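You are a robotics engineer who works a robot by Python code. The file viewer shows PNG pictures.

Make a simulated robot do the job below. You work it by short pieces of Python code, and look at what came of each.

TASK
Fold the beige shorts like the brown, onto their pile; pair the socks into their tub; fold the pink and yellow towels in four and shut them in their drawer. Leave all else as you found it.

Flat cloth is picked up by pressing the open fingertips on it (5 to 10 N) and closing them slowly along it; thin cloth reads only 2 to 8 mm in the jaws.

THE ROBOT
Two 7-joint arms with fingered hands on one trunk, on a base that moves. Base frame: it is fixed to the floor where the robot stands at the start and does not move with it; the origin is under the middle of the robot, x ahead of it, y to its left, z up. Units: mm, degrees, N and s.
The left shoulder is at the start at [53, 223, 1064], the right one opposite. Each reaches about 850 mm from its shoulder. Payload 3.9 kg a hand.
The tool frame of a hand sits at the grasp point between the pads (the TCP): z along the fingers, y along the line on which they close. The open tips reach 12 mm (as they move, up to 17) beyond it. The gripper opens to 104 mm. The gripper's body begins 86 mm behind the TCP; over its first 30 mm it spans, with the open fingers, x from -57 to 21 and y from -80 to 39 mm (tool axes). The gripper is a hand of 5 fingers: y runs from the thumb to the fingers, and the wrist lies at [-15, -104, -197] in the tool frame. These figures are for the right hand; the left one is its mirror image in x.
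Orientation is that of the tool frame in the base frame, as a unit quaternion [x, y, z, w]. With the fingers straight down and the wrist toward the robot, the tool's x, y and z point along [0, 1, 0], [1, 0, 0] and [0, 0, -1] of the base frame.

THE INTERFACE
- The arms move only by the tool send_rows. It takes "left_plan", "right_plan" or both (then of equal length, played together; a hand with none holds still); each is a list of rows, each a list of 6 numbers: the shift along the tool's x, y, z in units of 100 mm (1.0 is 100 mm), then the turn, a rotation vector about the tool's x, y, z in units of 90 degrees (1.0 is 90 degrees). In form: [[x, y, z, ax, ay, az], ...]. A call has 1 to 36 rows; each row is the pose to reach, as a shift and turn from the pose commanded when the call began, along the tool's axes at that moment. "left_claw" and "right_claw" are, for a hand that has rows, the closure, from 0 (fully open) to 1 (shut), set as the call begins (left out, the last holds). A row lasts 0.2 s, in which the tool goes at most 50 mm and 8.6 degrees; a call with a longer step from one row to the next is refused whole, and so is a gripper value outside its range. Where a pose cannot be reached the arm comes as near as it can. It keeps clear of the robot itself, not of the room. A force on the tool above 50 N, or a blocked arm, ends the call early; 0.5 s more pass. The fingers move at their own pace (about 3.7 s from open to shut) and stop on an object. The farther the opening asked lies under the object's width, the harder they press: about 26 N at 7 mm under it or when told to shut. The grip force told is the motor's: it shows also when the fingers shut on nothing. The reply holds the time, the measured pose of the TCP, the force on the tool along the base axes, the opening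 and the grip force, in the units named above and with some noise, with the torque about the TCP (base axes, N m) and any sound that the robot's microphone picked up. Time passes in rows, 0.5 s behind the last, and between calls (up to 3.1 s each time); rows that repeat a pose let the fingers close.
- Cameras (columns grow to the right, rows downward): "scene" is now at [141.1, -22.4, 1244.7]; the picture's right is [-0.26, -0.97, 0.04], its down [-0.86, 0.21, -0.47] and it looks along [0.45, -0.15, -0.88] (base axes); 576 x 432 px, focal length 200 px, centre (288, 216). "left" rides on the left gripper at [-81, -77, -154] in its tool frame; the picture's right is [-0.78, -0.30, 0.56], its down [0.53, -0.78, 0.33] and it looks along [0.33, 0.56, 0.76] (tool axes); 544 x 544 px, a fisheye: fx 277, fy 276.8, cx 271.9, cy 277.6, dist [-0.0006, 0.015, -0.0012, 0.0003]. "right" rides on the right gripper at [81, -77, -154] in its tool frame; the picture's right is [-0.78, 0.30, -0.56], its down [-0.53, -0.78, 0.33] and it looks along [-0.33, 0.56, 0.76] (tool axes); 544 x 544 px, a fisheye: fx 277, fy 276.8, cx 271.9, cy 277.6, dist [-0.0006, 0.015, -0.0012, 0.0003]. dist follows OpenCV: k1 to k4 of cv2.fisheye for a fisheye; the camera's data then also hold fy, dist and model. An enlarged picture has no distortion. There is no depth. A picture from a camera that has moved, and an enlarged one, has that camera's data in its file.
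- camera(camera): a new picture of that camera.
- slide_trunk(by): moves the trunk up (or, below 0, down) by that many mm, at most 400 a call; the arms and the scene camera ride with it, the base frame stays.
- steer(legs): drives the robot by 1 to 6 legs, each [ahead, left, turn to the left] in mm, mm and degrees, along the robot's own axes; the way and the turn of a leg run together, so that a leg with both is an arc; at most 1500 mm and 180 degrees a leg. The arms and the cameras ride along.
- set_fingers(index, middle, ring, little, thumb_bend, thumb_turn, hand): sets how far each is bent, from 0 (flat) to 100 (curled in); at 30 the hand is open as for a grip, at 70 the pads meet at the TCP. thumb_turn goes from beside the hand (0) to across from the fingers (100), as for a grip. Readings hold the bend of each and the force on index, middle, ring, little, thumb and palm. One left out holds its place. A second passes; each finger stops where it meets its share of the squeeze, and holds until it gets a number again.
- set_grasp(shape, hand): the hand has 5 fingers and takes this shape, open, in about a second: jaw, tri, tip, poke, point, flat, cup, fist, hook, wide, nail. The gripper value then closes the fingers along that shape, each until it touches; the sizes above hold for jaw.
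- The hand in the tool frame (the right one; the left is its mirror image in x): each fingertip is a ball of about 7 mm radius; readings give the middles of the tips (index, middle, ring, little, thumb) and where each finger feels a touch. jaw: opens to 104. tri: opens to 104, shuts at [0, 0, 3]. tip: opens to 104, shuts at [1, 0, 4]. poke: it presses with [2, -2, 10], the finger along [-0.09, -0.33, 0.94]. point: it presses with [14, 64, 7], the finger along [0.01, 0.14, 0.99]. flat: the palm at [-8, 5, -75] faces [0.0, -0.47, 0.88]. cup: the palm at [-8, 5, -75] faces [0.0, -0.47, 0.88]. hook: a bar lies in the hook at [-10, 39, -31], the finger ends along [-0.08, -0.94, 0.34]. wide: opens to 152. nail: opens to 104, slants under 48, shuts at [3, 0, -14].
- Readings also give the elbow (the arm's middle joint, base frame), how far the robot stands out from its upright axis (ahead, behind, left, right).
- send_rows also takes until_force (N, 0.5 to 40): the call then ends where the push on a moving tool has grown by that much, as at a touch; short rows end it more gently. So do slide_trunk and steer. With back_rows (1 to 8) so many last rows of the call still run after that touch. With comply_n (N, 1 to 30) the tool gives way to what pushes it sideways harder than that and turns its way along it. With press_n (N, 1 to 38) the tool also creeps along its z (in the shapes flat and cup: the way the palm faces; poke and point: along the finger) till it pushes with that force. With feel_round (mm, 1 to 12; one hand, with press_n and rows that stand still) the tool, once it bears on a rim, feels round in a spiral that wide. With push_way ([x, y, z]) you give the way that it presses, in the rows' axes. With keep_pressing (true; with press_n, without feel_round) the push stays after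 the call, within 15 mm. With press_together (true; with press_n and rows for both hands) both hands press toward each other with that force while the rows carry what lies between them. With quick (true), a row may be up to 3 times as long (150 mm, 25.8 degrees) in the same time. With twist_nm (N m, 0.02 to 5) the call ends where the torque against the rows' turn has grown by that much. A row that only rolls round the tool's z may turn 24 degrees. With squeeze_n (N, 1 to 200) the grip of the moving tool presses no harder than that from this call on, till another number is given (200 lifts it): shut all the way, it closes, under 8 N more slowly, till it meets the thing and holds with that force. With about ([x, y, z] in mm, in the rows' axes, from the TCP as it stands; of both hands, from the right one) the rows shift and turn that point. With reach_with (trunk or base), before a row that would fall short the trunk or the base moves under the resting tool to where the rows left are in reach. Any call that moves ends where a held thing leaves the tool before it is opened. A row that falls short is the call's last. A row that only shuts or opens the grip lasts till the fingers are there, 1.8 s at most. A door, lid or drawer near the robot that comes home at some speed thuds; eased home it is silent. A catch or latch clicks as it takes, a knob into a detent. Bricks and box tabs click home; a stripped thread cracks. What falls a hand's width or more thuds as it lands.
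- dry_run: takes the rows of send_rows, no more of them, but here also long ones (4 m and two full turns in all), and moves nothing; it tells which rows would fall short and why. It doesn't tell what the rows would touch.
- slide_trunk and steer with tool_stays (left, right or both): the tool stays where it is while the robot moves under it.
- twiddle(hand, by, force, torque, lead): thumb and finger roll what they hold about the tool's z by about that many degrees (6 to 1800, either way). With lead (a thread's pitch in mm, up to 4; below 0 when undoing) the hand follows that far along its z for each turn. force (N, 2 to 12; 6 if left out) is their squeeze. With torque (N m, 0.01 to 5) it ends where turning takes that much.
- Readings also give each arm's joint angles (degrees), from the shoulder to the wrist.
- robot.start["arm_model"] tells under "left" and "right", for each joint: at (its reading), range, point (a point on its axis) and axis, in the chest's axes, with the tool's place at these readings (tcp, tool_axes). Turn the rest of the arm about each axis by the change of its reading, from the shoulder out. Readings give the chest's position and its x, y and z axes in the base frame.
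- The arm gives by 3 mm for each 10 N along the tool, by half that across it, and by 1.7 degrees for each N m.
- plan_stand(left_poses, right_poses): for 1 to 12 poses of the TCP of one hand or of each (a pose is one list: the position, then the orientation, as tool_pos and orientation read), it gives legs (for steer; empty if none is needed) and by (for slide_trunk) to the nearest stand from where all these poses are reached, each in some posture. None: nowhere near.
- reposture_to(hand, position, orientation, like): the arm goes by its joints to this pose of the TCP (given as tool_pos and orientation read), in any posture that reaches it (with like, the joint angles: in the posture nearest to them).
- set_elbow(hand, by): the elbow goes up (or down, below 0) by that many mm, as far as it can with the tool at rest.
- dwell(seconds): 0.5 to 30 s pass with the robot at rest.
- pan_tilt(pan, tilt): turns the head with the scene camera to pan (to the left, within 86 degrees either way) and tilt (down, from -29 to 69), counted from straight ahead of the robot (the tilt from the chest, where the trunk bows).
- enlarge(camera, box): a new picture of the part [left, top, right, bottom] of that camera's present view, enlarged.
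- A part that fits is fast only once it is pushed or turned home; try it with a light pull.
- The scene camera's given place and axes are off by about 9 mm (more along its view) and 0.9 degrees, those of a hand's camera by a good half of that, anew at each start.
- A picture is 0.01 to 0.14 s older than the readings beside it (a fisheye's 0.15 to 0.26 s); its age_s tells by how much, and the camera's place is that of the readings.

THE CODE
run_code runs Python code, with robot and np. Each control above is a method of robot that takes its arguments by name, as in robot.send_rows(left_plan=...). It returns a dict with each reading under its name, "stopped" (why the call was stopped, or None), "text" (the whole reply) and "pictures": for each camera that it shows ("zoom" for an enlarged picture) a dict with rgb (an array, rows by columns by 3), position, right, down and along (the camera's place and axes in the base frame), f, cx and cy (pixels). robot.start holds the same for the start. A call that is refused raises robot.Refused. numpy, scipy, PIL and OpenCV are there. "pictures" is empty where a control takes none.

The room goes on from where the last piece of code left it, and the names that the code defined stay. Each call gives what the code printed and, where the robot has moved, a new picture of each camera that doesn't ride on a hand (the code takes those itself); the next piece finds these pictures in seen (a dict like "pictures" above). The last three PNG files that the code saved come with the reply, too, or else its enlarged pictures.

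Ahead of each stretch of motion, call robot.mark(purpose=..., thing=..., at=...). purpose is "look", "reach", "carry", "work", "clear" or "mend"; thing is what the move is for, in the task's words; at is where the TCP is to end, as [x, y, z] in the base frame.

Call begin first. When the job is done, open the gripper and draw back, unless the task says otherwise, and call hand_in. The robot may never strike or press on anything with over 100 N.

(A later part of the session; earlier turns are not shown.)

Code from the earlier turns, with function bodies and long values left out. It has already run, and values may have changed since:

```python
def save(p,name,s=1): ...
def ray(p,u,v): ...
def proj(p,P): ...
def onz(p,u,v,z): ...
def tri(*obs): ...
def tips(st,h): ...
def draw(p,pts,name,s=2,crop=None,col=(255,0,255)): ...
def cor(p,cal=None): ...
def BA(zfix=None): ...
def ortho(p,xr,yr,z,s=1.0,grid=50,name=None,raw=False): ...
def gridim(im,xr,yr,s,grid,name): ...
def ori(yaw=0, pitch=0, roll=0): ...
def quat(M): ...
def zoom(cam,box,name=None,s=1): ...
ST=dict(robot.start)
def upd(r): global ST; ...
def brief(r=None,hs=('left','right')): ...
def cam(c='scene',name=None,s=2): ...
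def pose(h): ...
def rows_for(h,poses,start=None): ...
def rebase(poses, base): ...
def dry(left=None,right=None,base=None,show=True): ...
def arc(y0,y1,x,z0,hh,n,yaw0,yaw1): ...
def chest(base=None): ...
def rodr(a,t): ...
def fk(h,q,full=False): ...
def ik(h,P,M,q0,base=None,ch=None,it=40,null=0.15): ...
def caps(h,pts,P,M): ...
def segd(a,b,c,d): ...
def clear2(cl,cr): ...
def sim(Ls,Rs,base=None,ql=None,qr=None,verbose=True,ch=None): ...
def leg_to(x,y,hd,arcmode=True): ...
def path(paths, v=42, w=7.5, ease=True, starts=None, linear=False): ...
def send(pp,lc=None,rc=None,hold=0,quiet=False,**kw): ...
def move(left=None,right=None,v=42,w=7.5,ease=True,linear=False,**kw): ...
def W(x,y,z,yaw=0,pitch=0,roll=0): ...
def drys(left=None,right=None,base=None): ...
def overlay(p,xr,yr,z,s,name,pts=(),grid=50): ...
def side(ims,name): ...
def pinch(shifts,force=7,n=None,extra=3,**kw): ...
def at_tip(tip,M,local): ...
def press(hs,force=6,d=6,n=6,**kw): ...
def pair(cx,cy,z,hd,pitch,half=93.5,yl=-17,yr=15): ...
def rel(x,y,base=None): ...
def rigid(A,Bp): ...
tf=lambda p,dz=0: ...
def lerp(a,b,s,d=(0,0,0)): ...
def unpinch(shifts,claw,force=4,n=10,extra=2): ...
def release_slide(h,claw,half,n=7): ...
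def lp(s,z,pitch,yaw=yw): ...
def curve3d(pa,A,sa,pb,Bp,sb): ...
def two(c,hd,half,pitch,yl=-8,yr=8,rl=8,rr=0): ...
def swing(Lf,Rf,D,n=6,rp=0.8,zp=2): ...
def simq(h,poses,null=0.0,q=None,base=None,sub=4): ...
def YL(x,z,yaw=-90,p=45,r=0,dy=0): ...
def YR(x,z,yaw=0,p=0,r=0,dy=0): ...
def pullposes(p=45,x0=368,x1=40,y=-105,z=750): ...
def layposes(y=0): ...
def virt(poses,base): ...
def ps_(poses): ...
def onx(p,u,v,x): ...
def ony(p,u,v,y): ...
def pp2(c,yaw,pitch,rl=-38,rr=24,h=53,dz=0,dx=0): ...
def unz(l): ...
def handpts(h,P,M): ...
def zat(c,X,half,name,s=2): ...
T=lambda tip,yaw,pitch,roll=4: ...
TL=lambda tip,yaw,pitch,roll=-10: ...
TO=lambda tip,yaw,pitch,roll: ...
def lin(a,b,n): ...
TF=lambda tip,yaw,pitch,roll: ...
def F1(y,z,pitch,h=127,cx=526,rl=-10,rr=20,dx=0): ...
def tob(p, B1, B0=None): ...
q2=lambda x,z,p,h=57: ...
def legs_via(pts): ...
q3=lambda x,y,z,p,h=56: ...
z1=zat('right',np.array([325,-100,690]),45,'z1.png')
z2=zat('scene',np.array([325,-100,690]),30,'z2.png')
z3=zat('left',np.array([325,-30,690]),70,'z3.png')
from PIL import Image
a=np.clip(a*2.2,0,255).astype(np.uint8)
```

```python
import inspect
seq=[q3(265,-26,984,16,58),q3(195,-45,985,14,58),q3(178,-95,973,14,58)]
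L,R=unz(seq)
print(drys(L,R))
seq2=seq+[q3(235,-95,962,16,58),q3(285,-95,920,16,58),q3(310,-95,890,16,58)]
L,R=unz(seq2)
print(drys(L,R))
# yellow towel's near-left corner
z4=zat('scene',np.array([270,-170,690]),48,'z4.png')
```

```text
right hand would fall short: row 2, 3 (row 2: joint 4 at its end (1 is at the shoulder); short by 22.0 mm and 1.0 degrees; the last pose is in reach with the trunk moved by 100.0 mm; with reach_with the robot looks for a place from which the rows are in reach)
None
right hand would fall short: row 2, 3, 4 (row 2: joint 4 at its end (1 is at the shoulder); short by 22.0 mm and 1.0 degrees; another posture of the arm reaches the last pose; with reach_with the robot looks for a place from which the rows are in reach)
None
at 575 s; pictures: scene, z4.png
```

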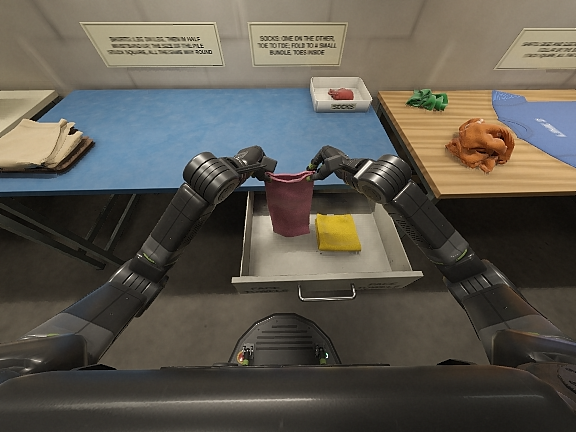

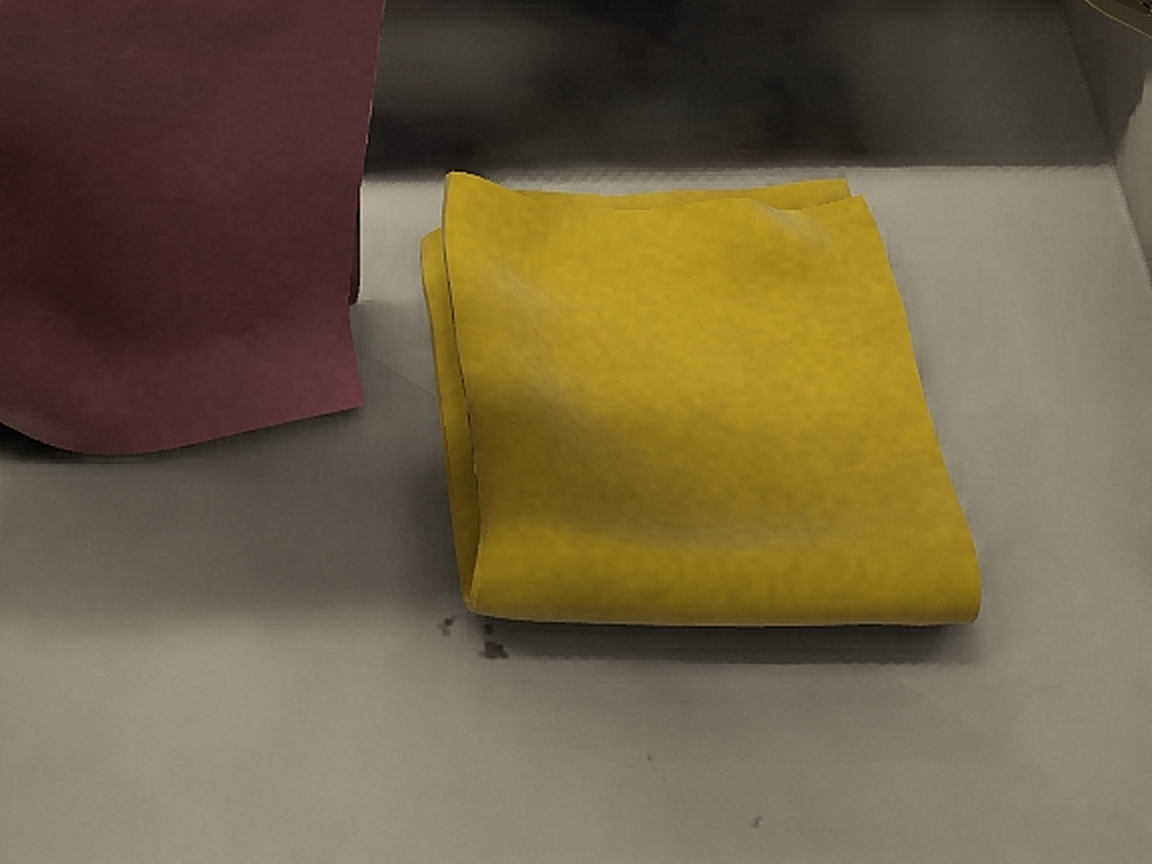

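```python
for pt in (4,0,-4):
    seq=[q3(265,-26,984,10,58),q3(195,-45,982,pt,58),q3(180,-92,973,pt,58)]
    seq2=seq+[q3(235,-92,962,6,58),q3(285,-92,920,12,58),q3(310,-92,890,16,58)]
    L,R=unz(seq2)
    print(pt); drys(L,R)
print(onz(cor(z4),470/2,605/2,683),onz(cor(z4),978/2,612/2,683),onz(cor(z4),422/2,240/2,675))
```

```text
4
right hand would fall short: row 3 (row 3: joint 4 at its end (1 is at the shoulder); short by 26.0 mm and 0.0 degrees; another posture of the arm reaches the last pose; with reach_with the robot looks for a place from which the rows are in reach)
0
every row is in reach
-4
every row is in reach
[ 216.08510757 -131.04292979  683.        ] [ 209.20813838 -283.70258493  683.        ] [ 352.46866823 -132.48629351  675.        ]
at 575 s; pictures: scene
```

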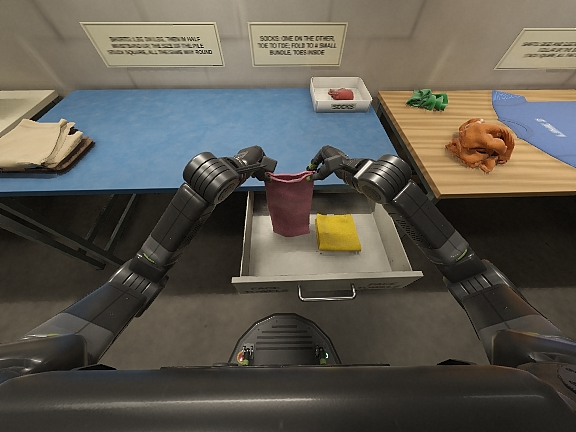

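```python
seq=[q3(290,-26,976,11,58),q3(225,-32,980,2,58),q3(186,-58,976,-3,58),q3(182,-95,972,-3,58)]
L,R=unz(seq)
robot.mark(purpose='mend',thing='pink towel',at=[182,-153,972])
r=move(left=L,right=R,v=26)
ps=cam('scene','s.png',2)
z1=zat('right',np.array([195,-160,690]),55,'z1.png')
z2=zat('scene',np.array([205,-130,700]),48,'z2.png')
```

```text
t 577.0 stopped None base [-180.0, 2.0, -1.0] chest [-193.1, 3.7, 1153.8]
  left [181.2, -37.1, 972.8] F [-0.6, -0.3, 0.0] gap 0.0 grip 25.9 ff [0.1, 0.0, 0.0, 0.1, 0.0, 0.0] q [54, 12, -53, 132, 31, -113, 85]
  right [181.6, -152.8, 972.9] F [0.1, 0.3, 0.3] gap 0.0 grip 26.1 ff [0.0, 0.1, 0.1, 0.0, 0.0, 0.1] q [30, 52, -18, 141, 60, -84, 68]
   ["left joints allow a turn about the tool's z of: [260.0, -70.0]", "right joints allow a turn about the tool's z of: [100.0, -240.0]"]
at 578 s; pictures: scene, s.png, z1.png, z2.png
```

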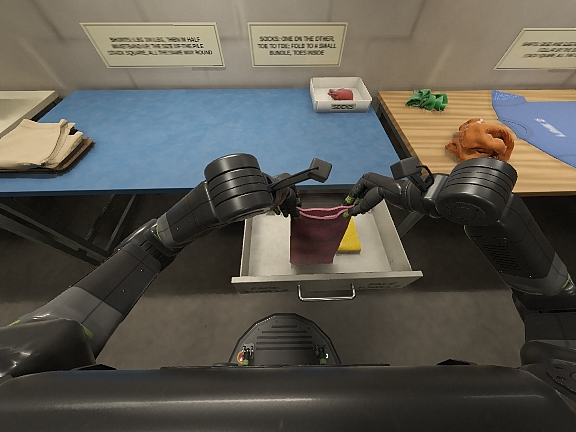

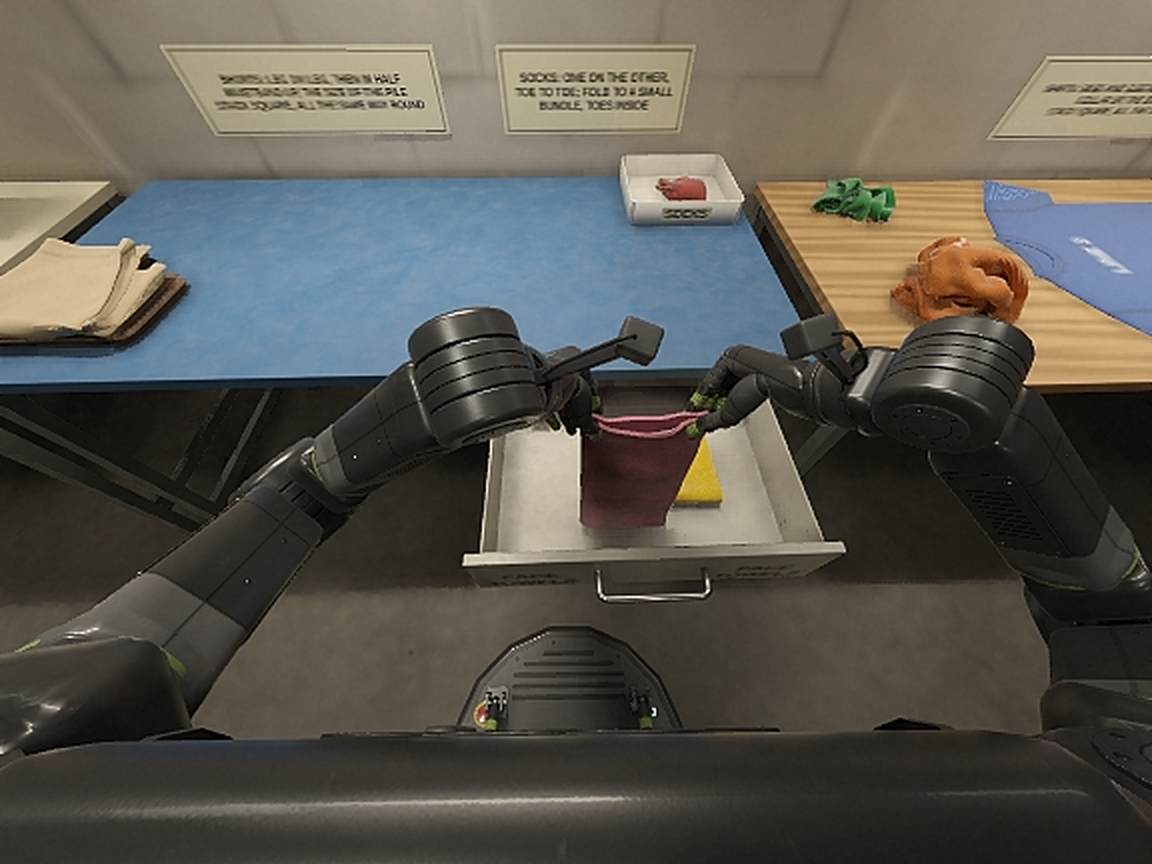

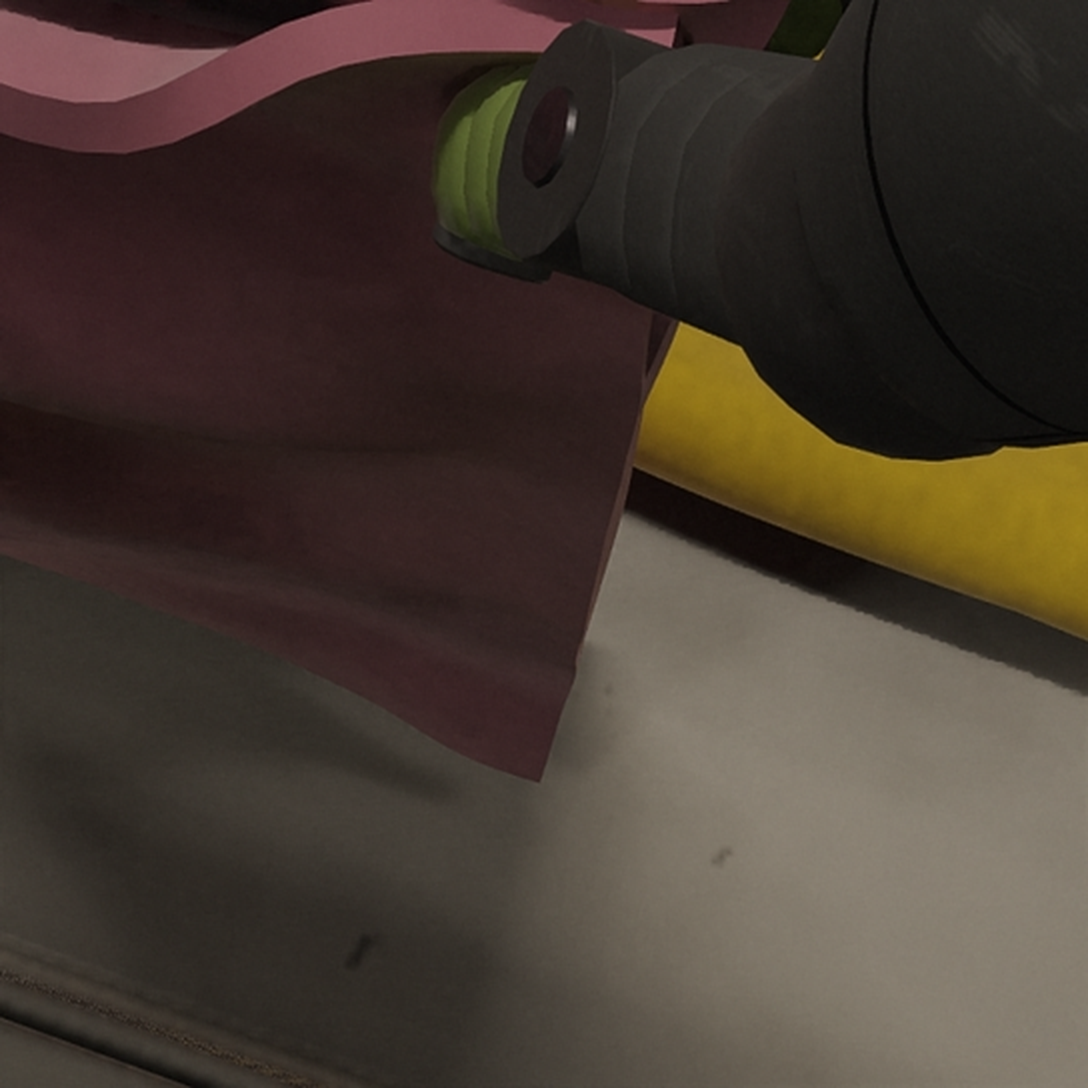

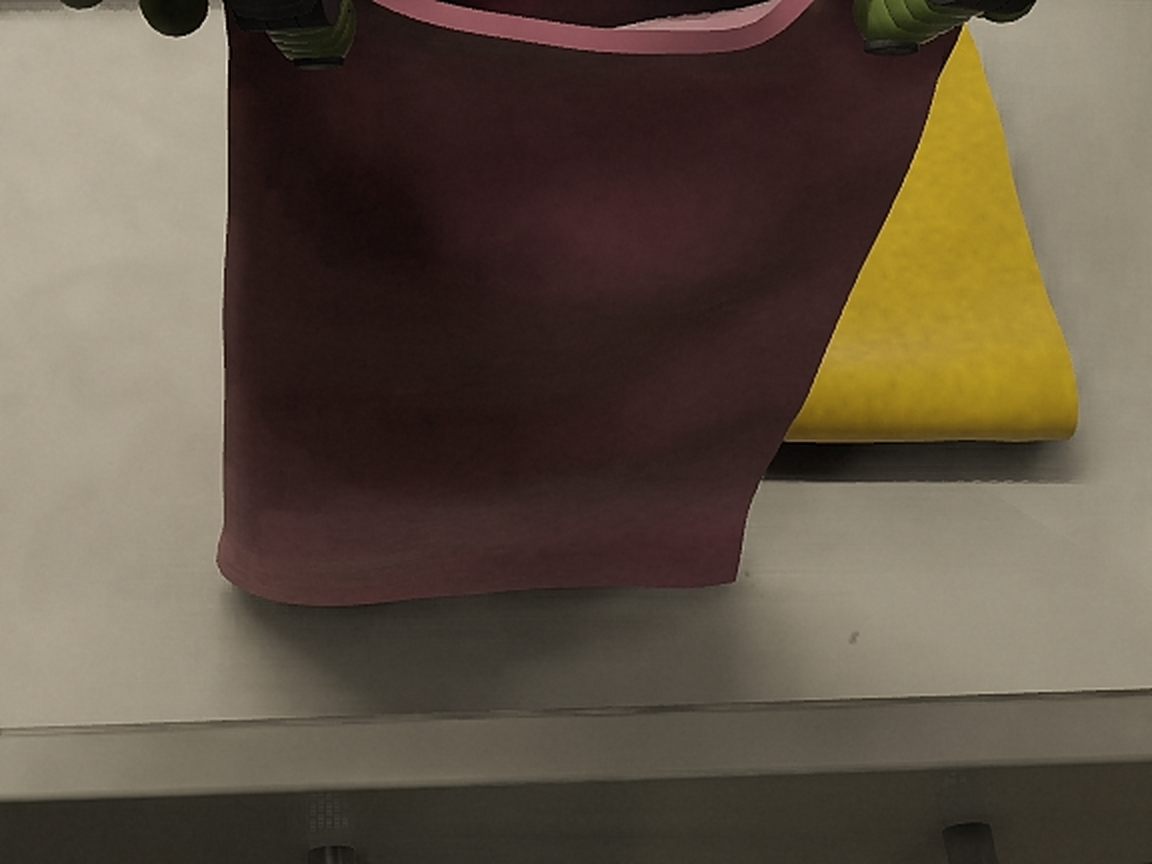

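```python
seq=[q3(222,-95,970,2,58),q3(250,-95,960,6,58),q3(280,-95,932,10,58),q3(302,-92,897,12,58)]
L,R=unz(seq)
robot.mark(purpose='work',thing='pink towel',at=[302,-150,897])
r=move(left=L,right=R,v=22)
z1=zat('right',np.array([235,-140,700]),80,'z1.png')
z2=zat('scene',np.array([235,-130,700]),48,'z2.png')
z3=zat('left',np.array([235,-90,690]),90,'z3.png')
```

```text
t 580.2 stopped None base [-180.0, 1.9, -1.0] chest [-192.6, 3.9, 1153.1]
  left [302.4, -34.1, 896.6] F [-0.7, 0.1, -0.3] gap 0.0 grip 26.0 ff [0.0, 0.0, 0.0, 0.0, 0.0, 0.0] q [49, 22, -61, 115, 13, -79, 77]
  right [302.4, -150.6, 896.5] F [0.0, -0.1, 0.5] gap 0.0 grip 26.3 ff [0.0, 0.0, 0.0, 0.1, 0.0, 0.1] q [24, 42, -26, 121, 40, -58, 49]
   ["left joints allow a turn about the tool's z of: [60.0, -50.0]", "right joints allow a turn about the tool's z of: [120.0, -210.0]"]
at 581 s; pictures: scene, z1.png, z2.png, z3.png
```

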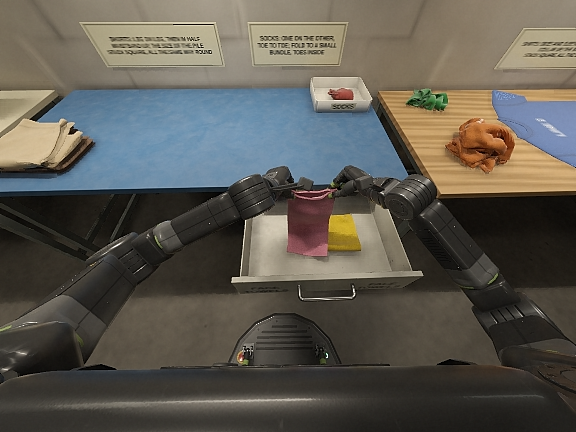

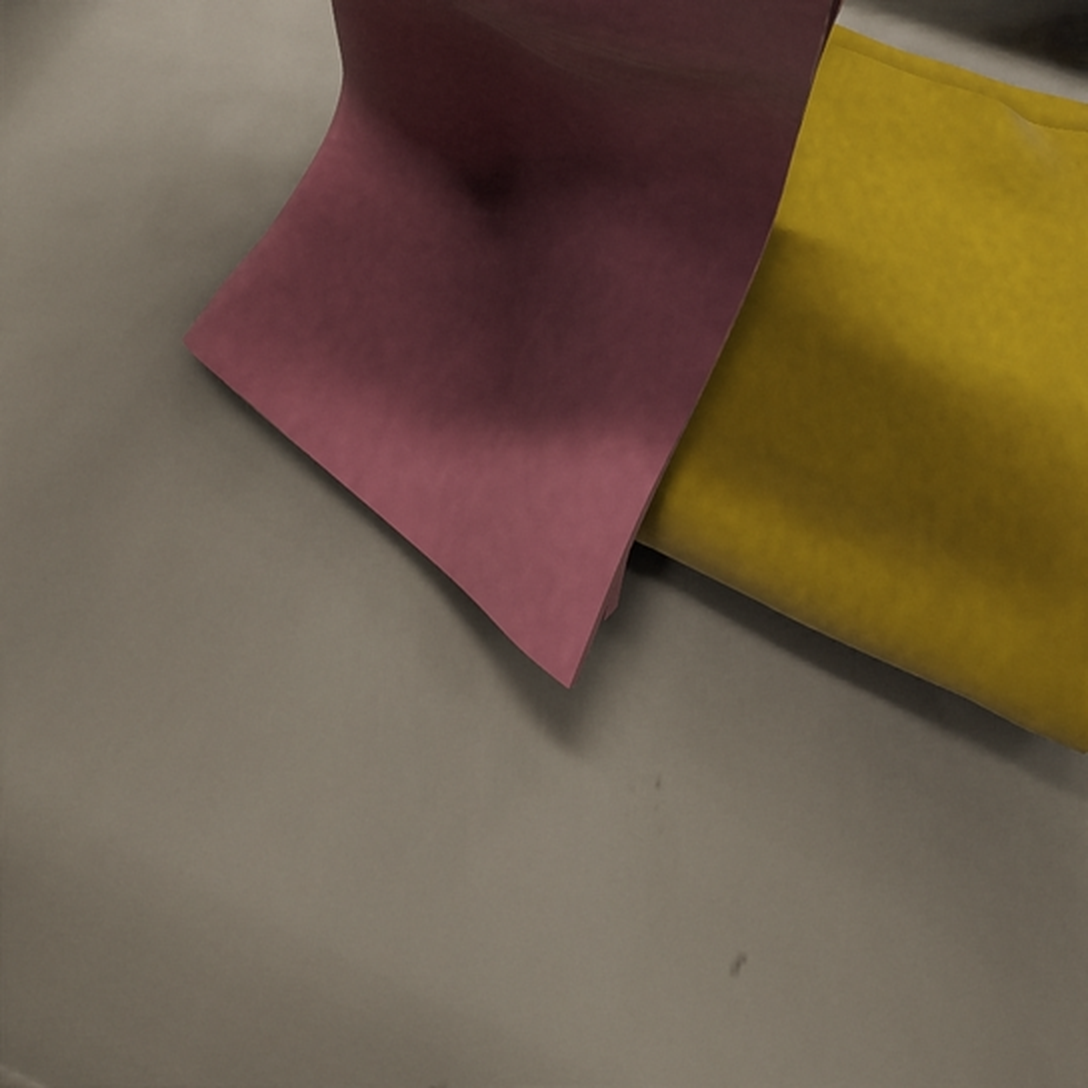

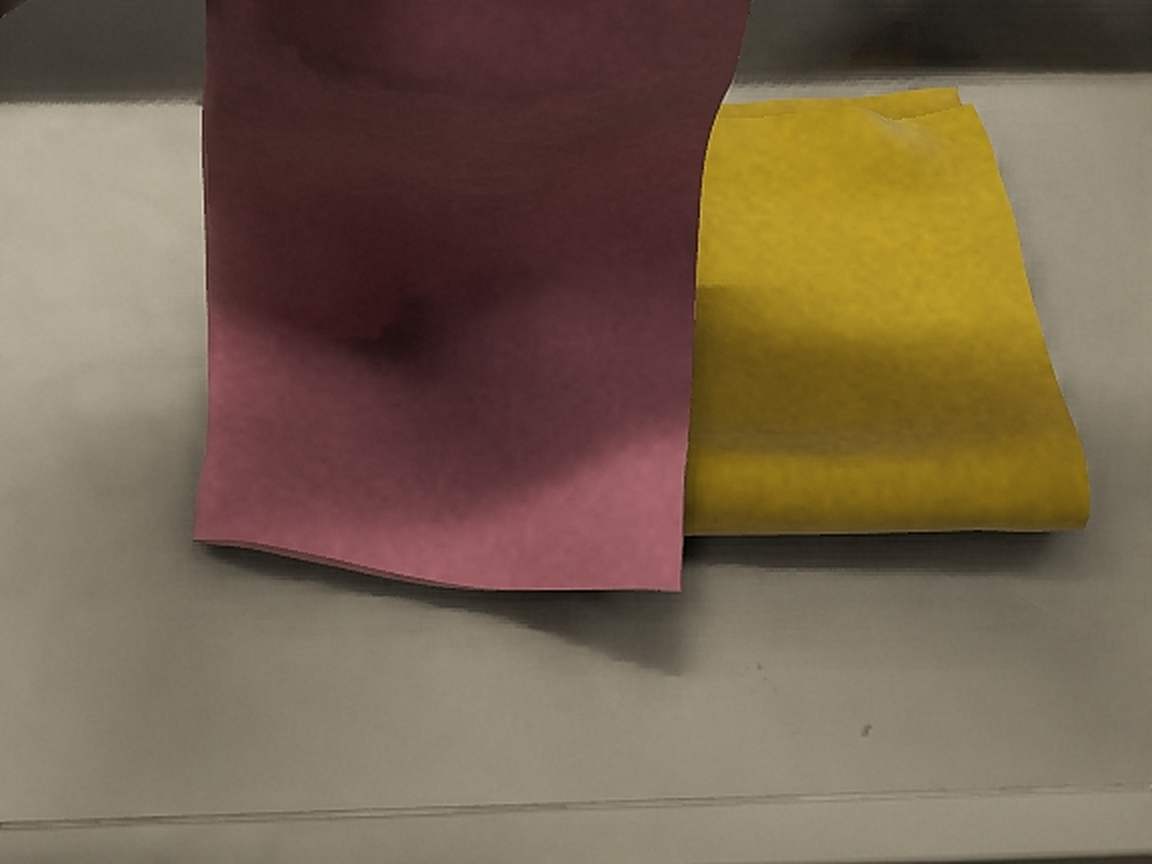

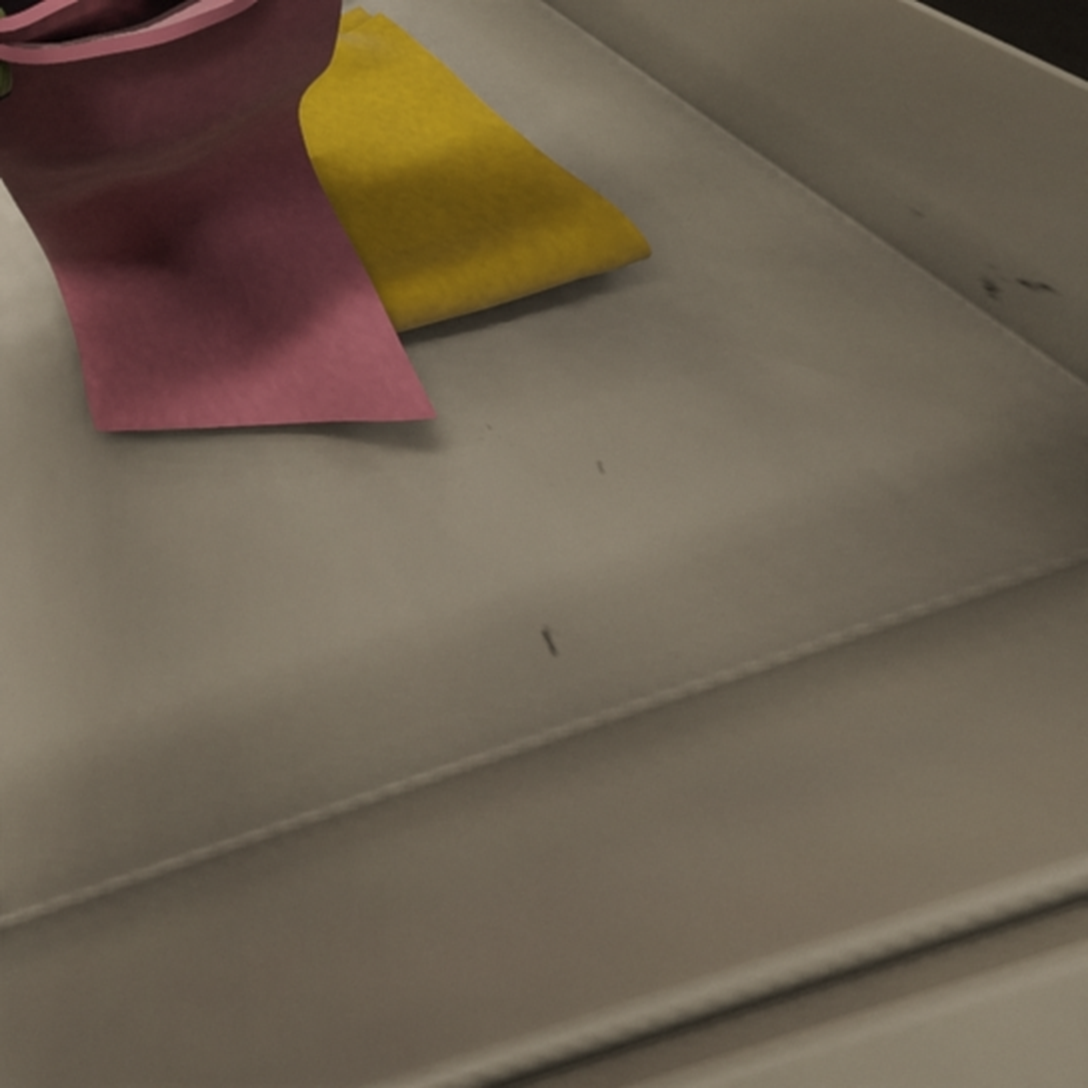

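```python
print(tri((cor(z1),569/2,688/2),(cor(z2),680/2,590/2),(cor(z3),436/2,418/2)))
print(tri((cor(z1),184/2,342/2),(cor(z2),194/2,541/2),(cor(z3),98/2,431/2)))
seq=[q3(320,-60,884,12,58),q3(345,-25,872,12,58),q3(372,-16,862,12,58)]
L,R=unz(seq)
drys(L,R)
for h,p in (('left',L[-1]),('right',R[-1])):
    P=handpts(h,p[0],p[1]); P=np.array(P); print(h,'max x',P[:,0].max(),'min z',P[:,2].min())
```

```text
(array([ 179.3, -151.5,  709.4]), [2.6, 0.6, 2.2])
(array([210.8, -15.7, 681.4]), [2.4, 1.0, 1.7])
every row is in reach
left max x 411.23614021386453 min z 851.3322616477426
right max x 413.1118780338272 min z 844.9004886983527
at 581 s; pictures: scene
```

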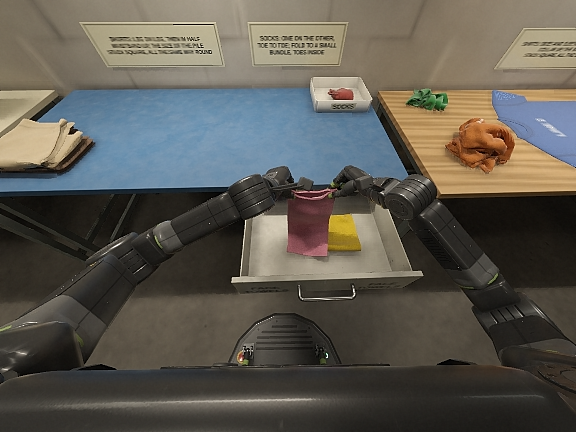

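```python
seq=[q3(320,-62,884,12,58),q3(345,-30,872,12,58),q3(372,-22,862,12,58)]
L,R=unz(seq)
robot.mark(purpose='work',thing='pink towel',at=[372,-80,862])
r=move(left=L,right=R,v=20)
z1=zat('right',np.array([290,-70,690]),90,'z1.png')
z2=zat('scene',np.array([285,-100,690]),55,'z2.png')
z3=zat('left',np.array([290,-40,690]),90,'z3.png')
```

```text
t 582.7 stopped None base [-180.0, 1.9, -1.0] chest [-192.3, 4.8, 1153.9]
  left [372.0, 36.2, 862.2] F [-0.6, 0.1, 0.1] gap 0.0 grip 26.3 ff [0.0, 0.0, 0.0, 0.1, 0.1, 0.0] q [49, 30, -58, 105, 20, -62, 70]
  right [372.6, -79.0, 863.0] F [0.0, 0.0, 0.2] gap 0.0 grip 26.0 ff [0.0, 0.0, 0.0, 0.0, 0.1, 0.0] q [33, 27, -34, 104, 30, -56, 47]
   ["left joints allow a turn about the tool's z of: [40.0, -80.0]", "right joints allow a turn about the tool's z of: [140.0, -190.0]"]
at 583 s; pictures: scene, z1.png, z2.png, z3.png
```

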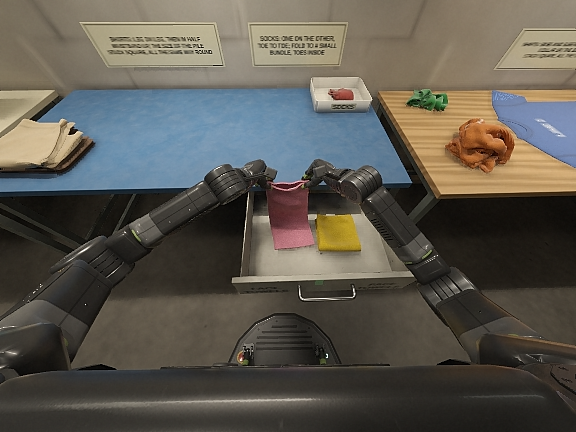

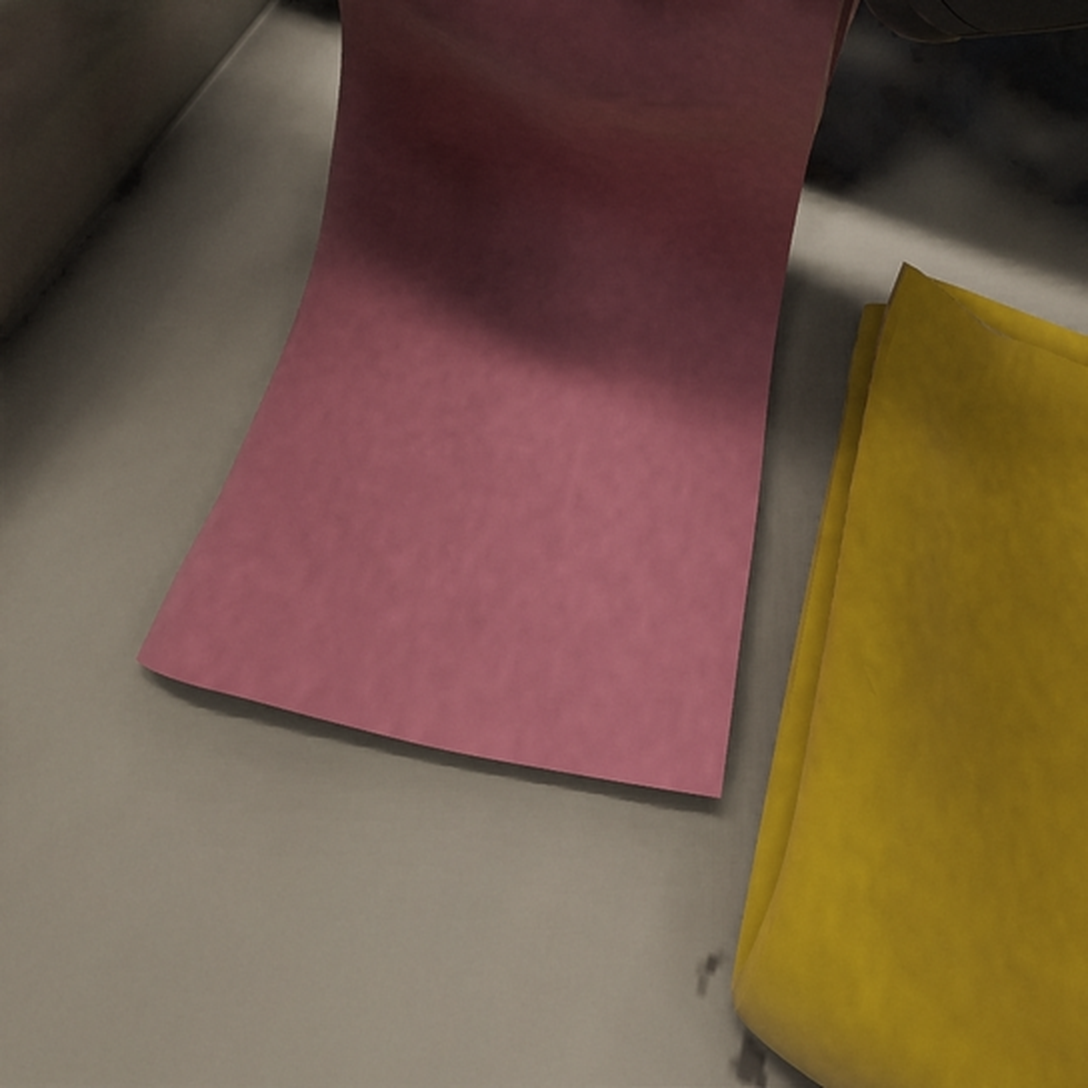

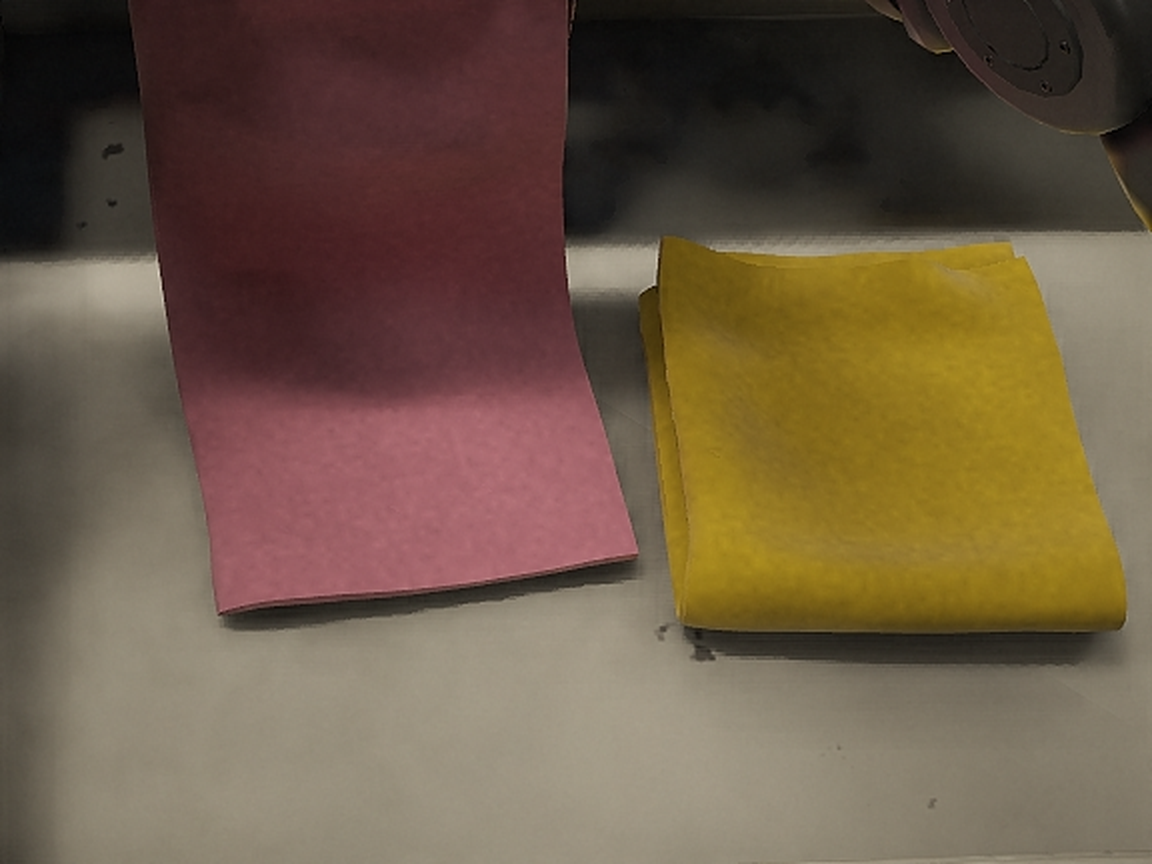

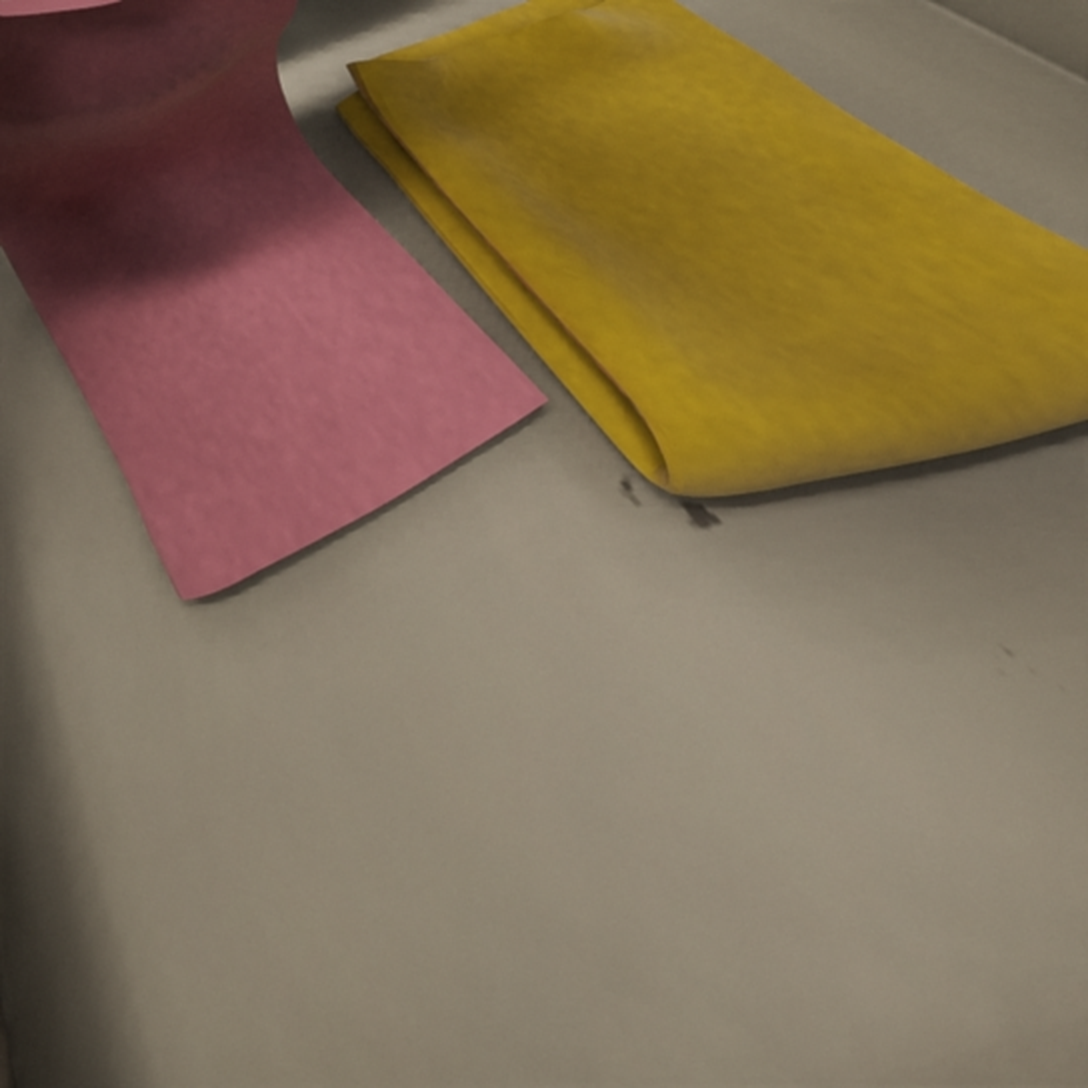

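```python
cR=tri((cor(z1),721/2,797/2),(cor(z2),638/2,554/2),(cor(z3),547/2,402/2)); print(cR)
cL=tri((cor(z1),138/2,660/2),(cor(z2),218/2,611/2),(cor(z3),184/2,598/2)); print(cL)
for nm,pt in (('R side',(758,500)),('R side',(768,400)),('L side',(240,455)),('L side',(290,335))):
    print(nm,onz(cor(z1),pt[0]/2,pt[1]/2,680))
print('yellow left', onz(cor(z1),735/2,985/2,676),onz(cor(z1),862/2,306/2,676))
t1=zat('right',pose('left')[0],50,'t1.png')
t2=zat('left',pose('right')[0],50,'t2.png')
t3=zat('scene',(pose('right')[0]+pose('left')[0])/2,48,'t3.png')
```

```text
(array([ 237.9, -118. ,  684.6]), [2.7, 0.6, 2.3])
(array([222. ,  27.7, 682.1]), [2.4, 1.2, 2.0])
R side [ 288.72918598 -111.72057099  680.        ]
R side [ 311.53726775 -107.71537123  680.        ]
L side [258.28732008  31.88439755 680.        ]
L side [285.55730245  37.5340856  680.        ]
yellow left [ 210.26366196 -131.77072113  676.        ] [ 345.32430581 -131.52574481  676.        ]
at 583 s; pictures: t1.png, t2.png, t3.png
```

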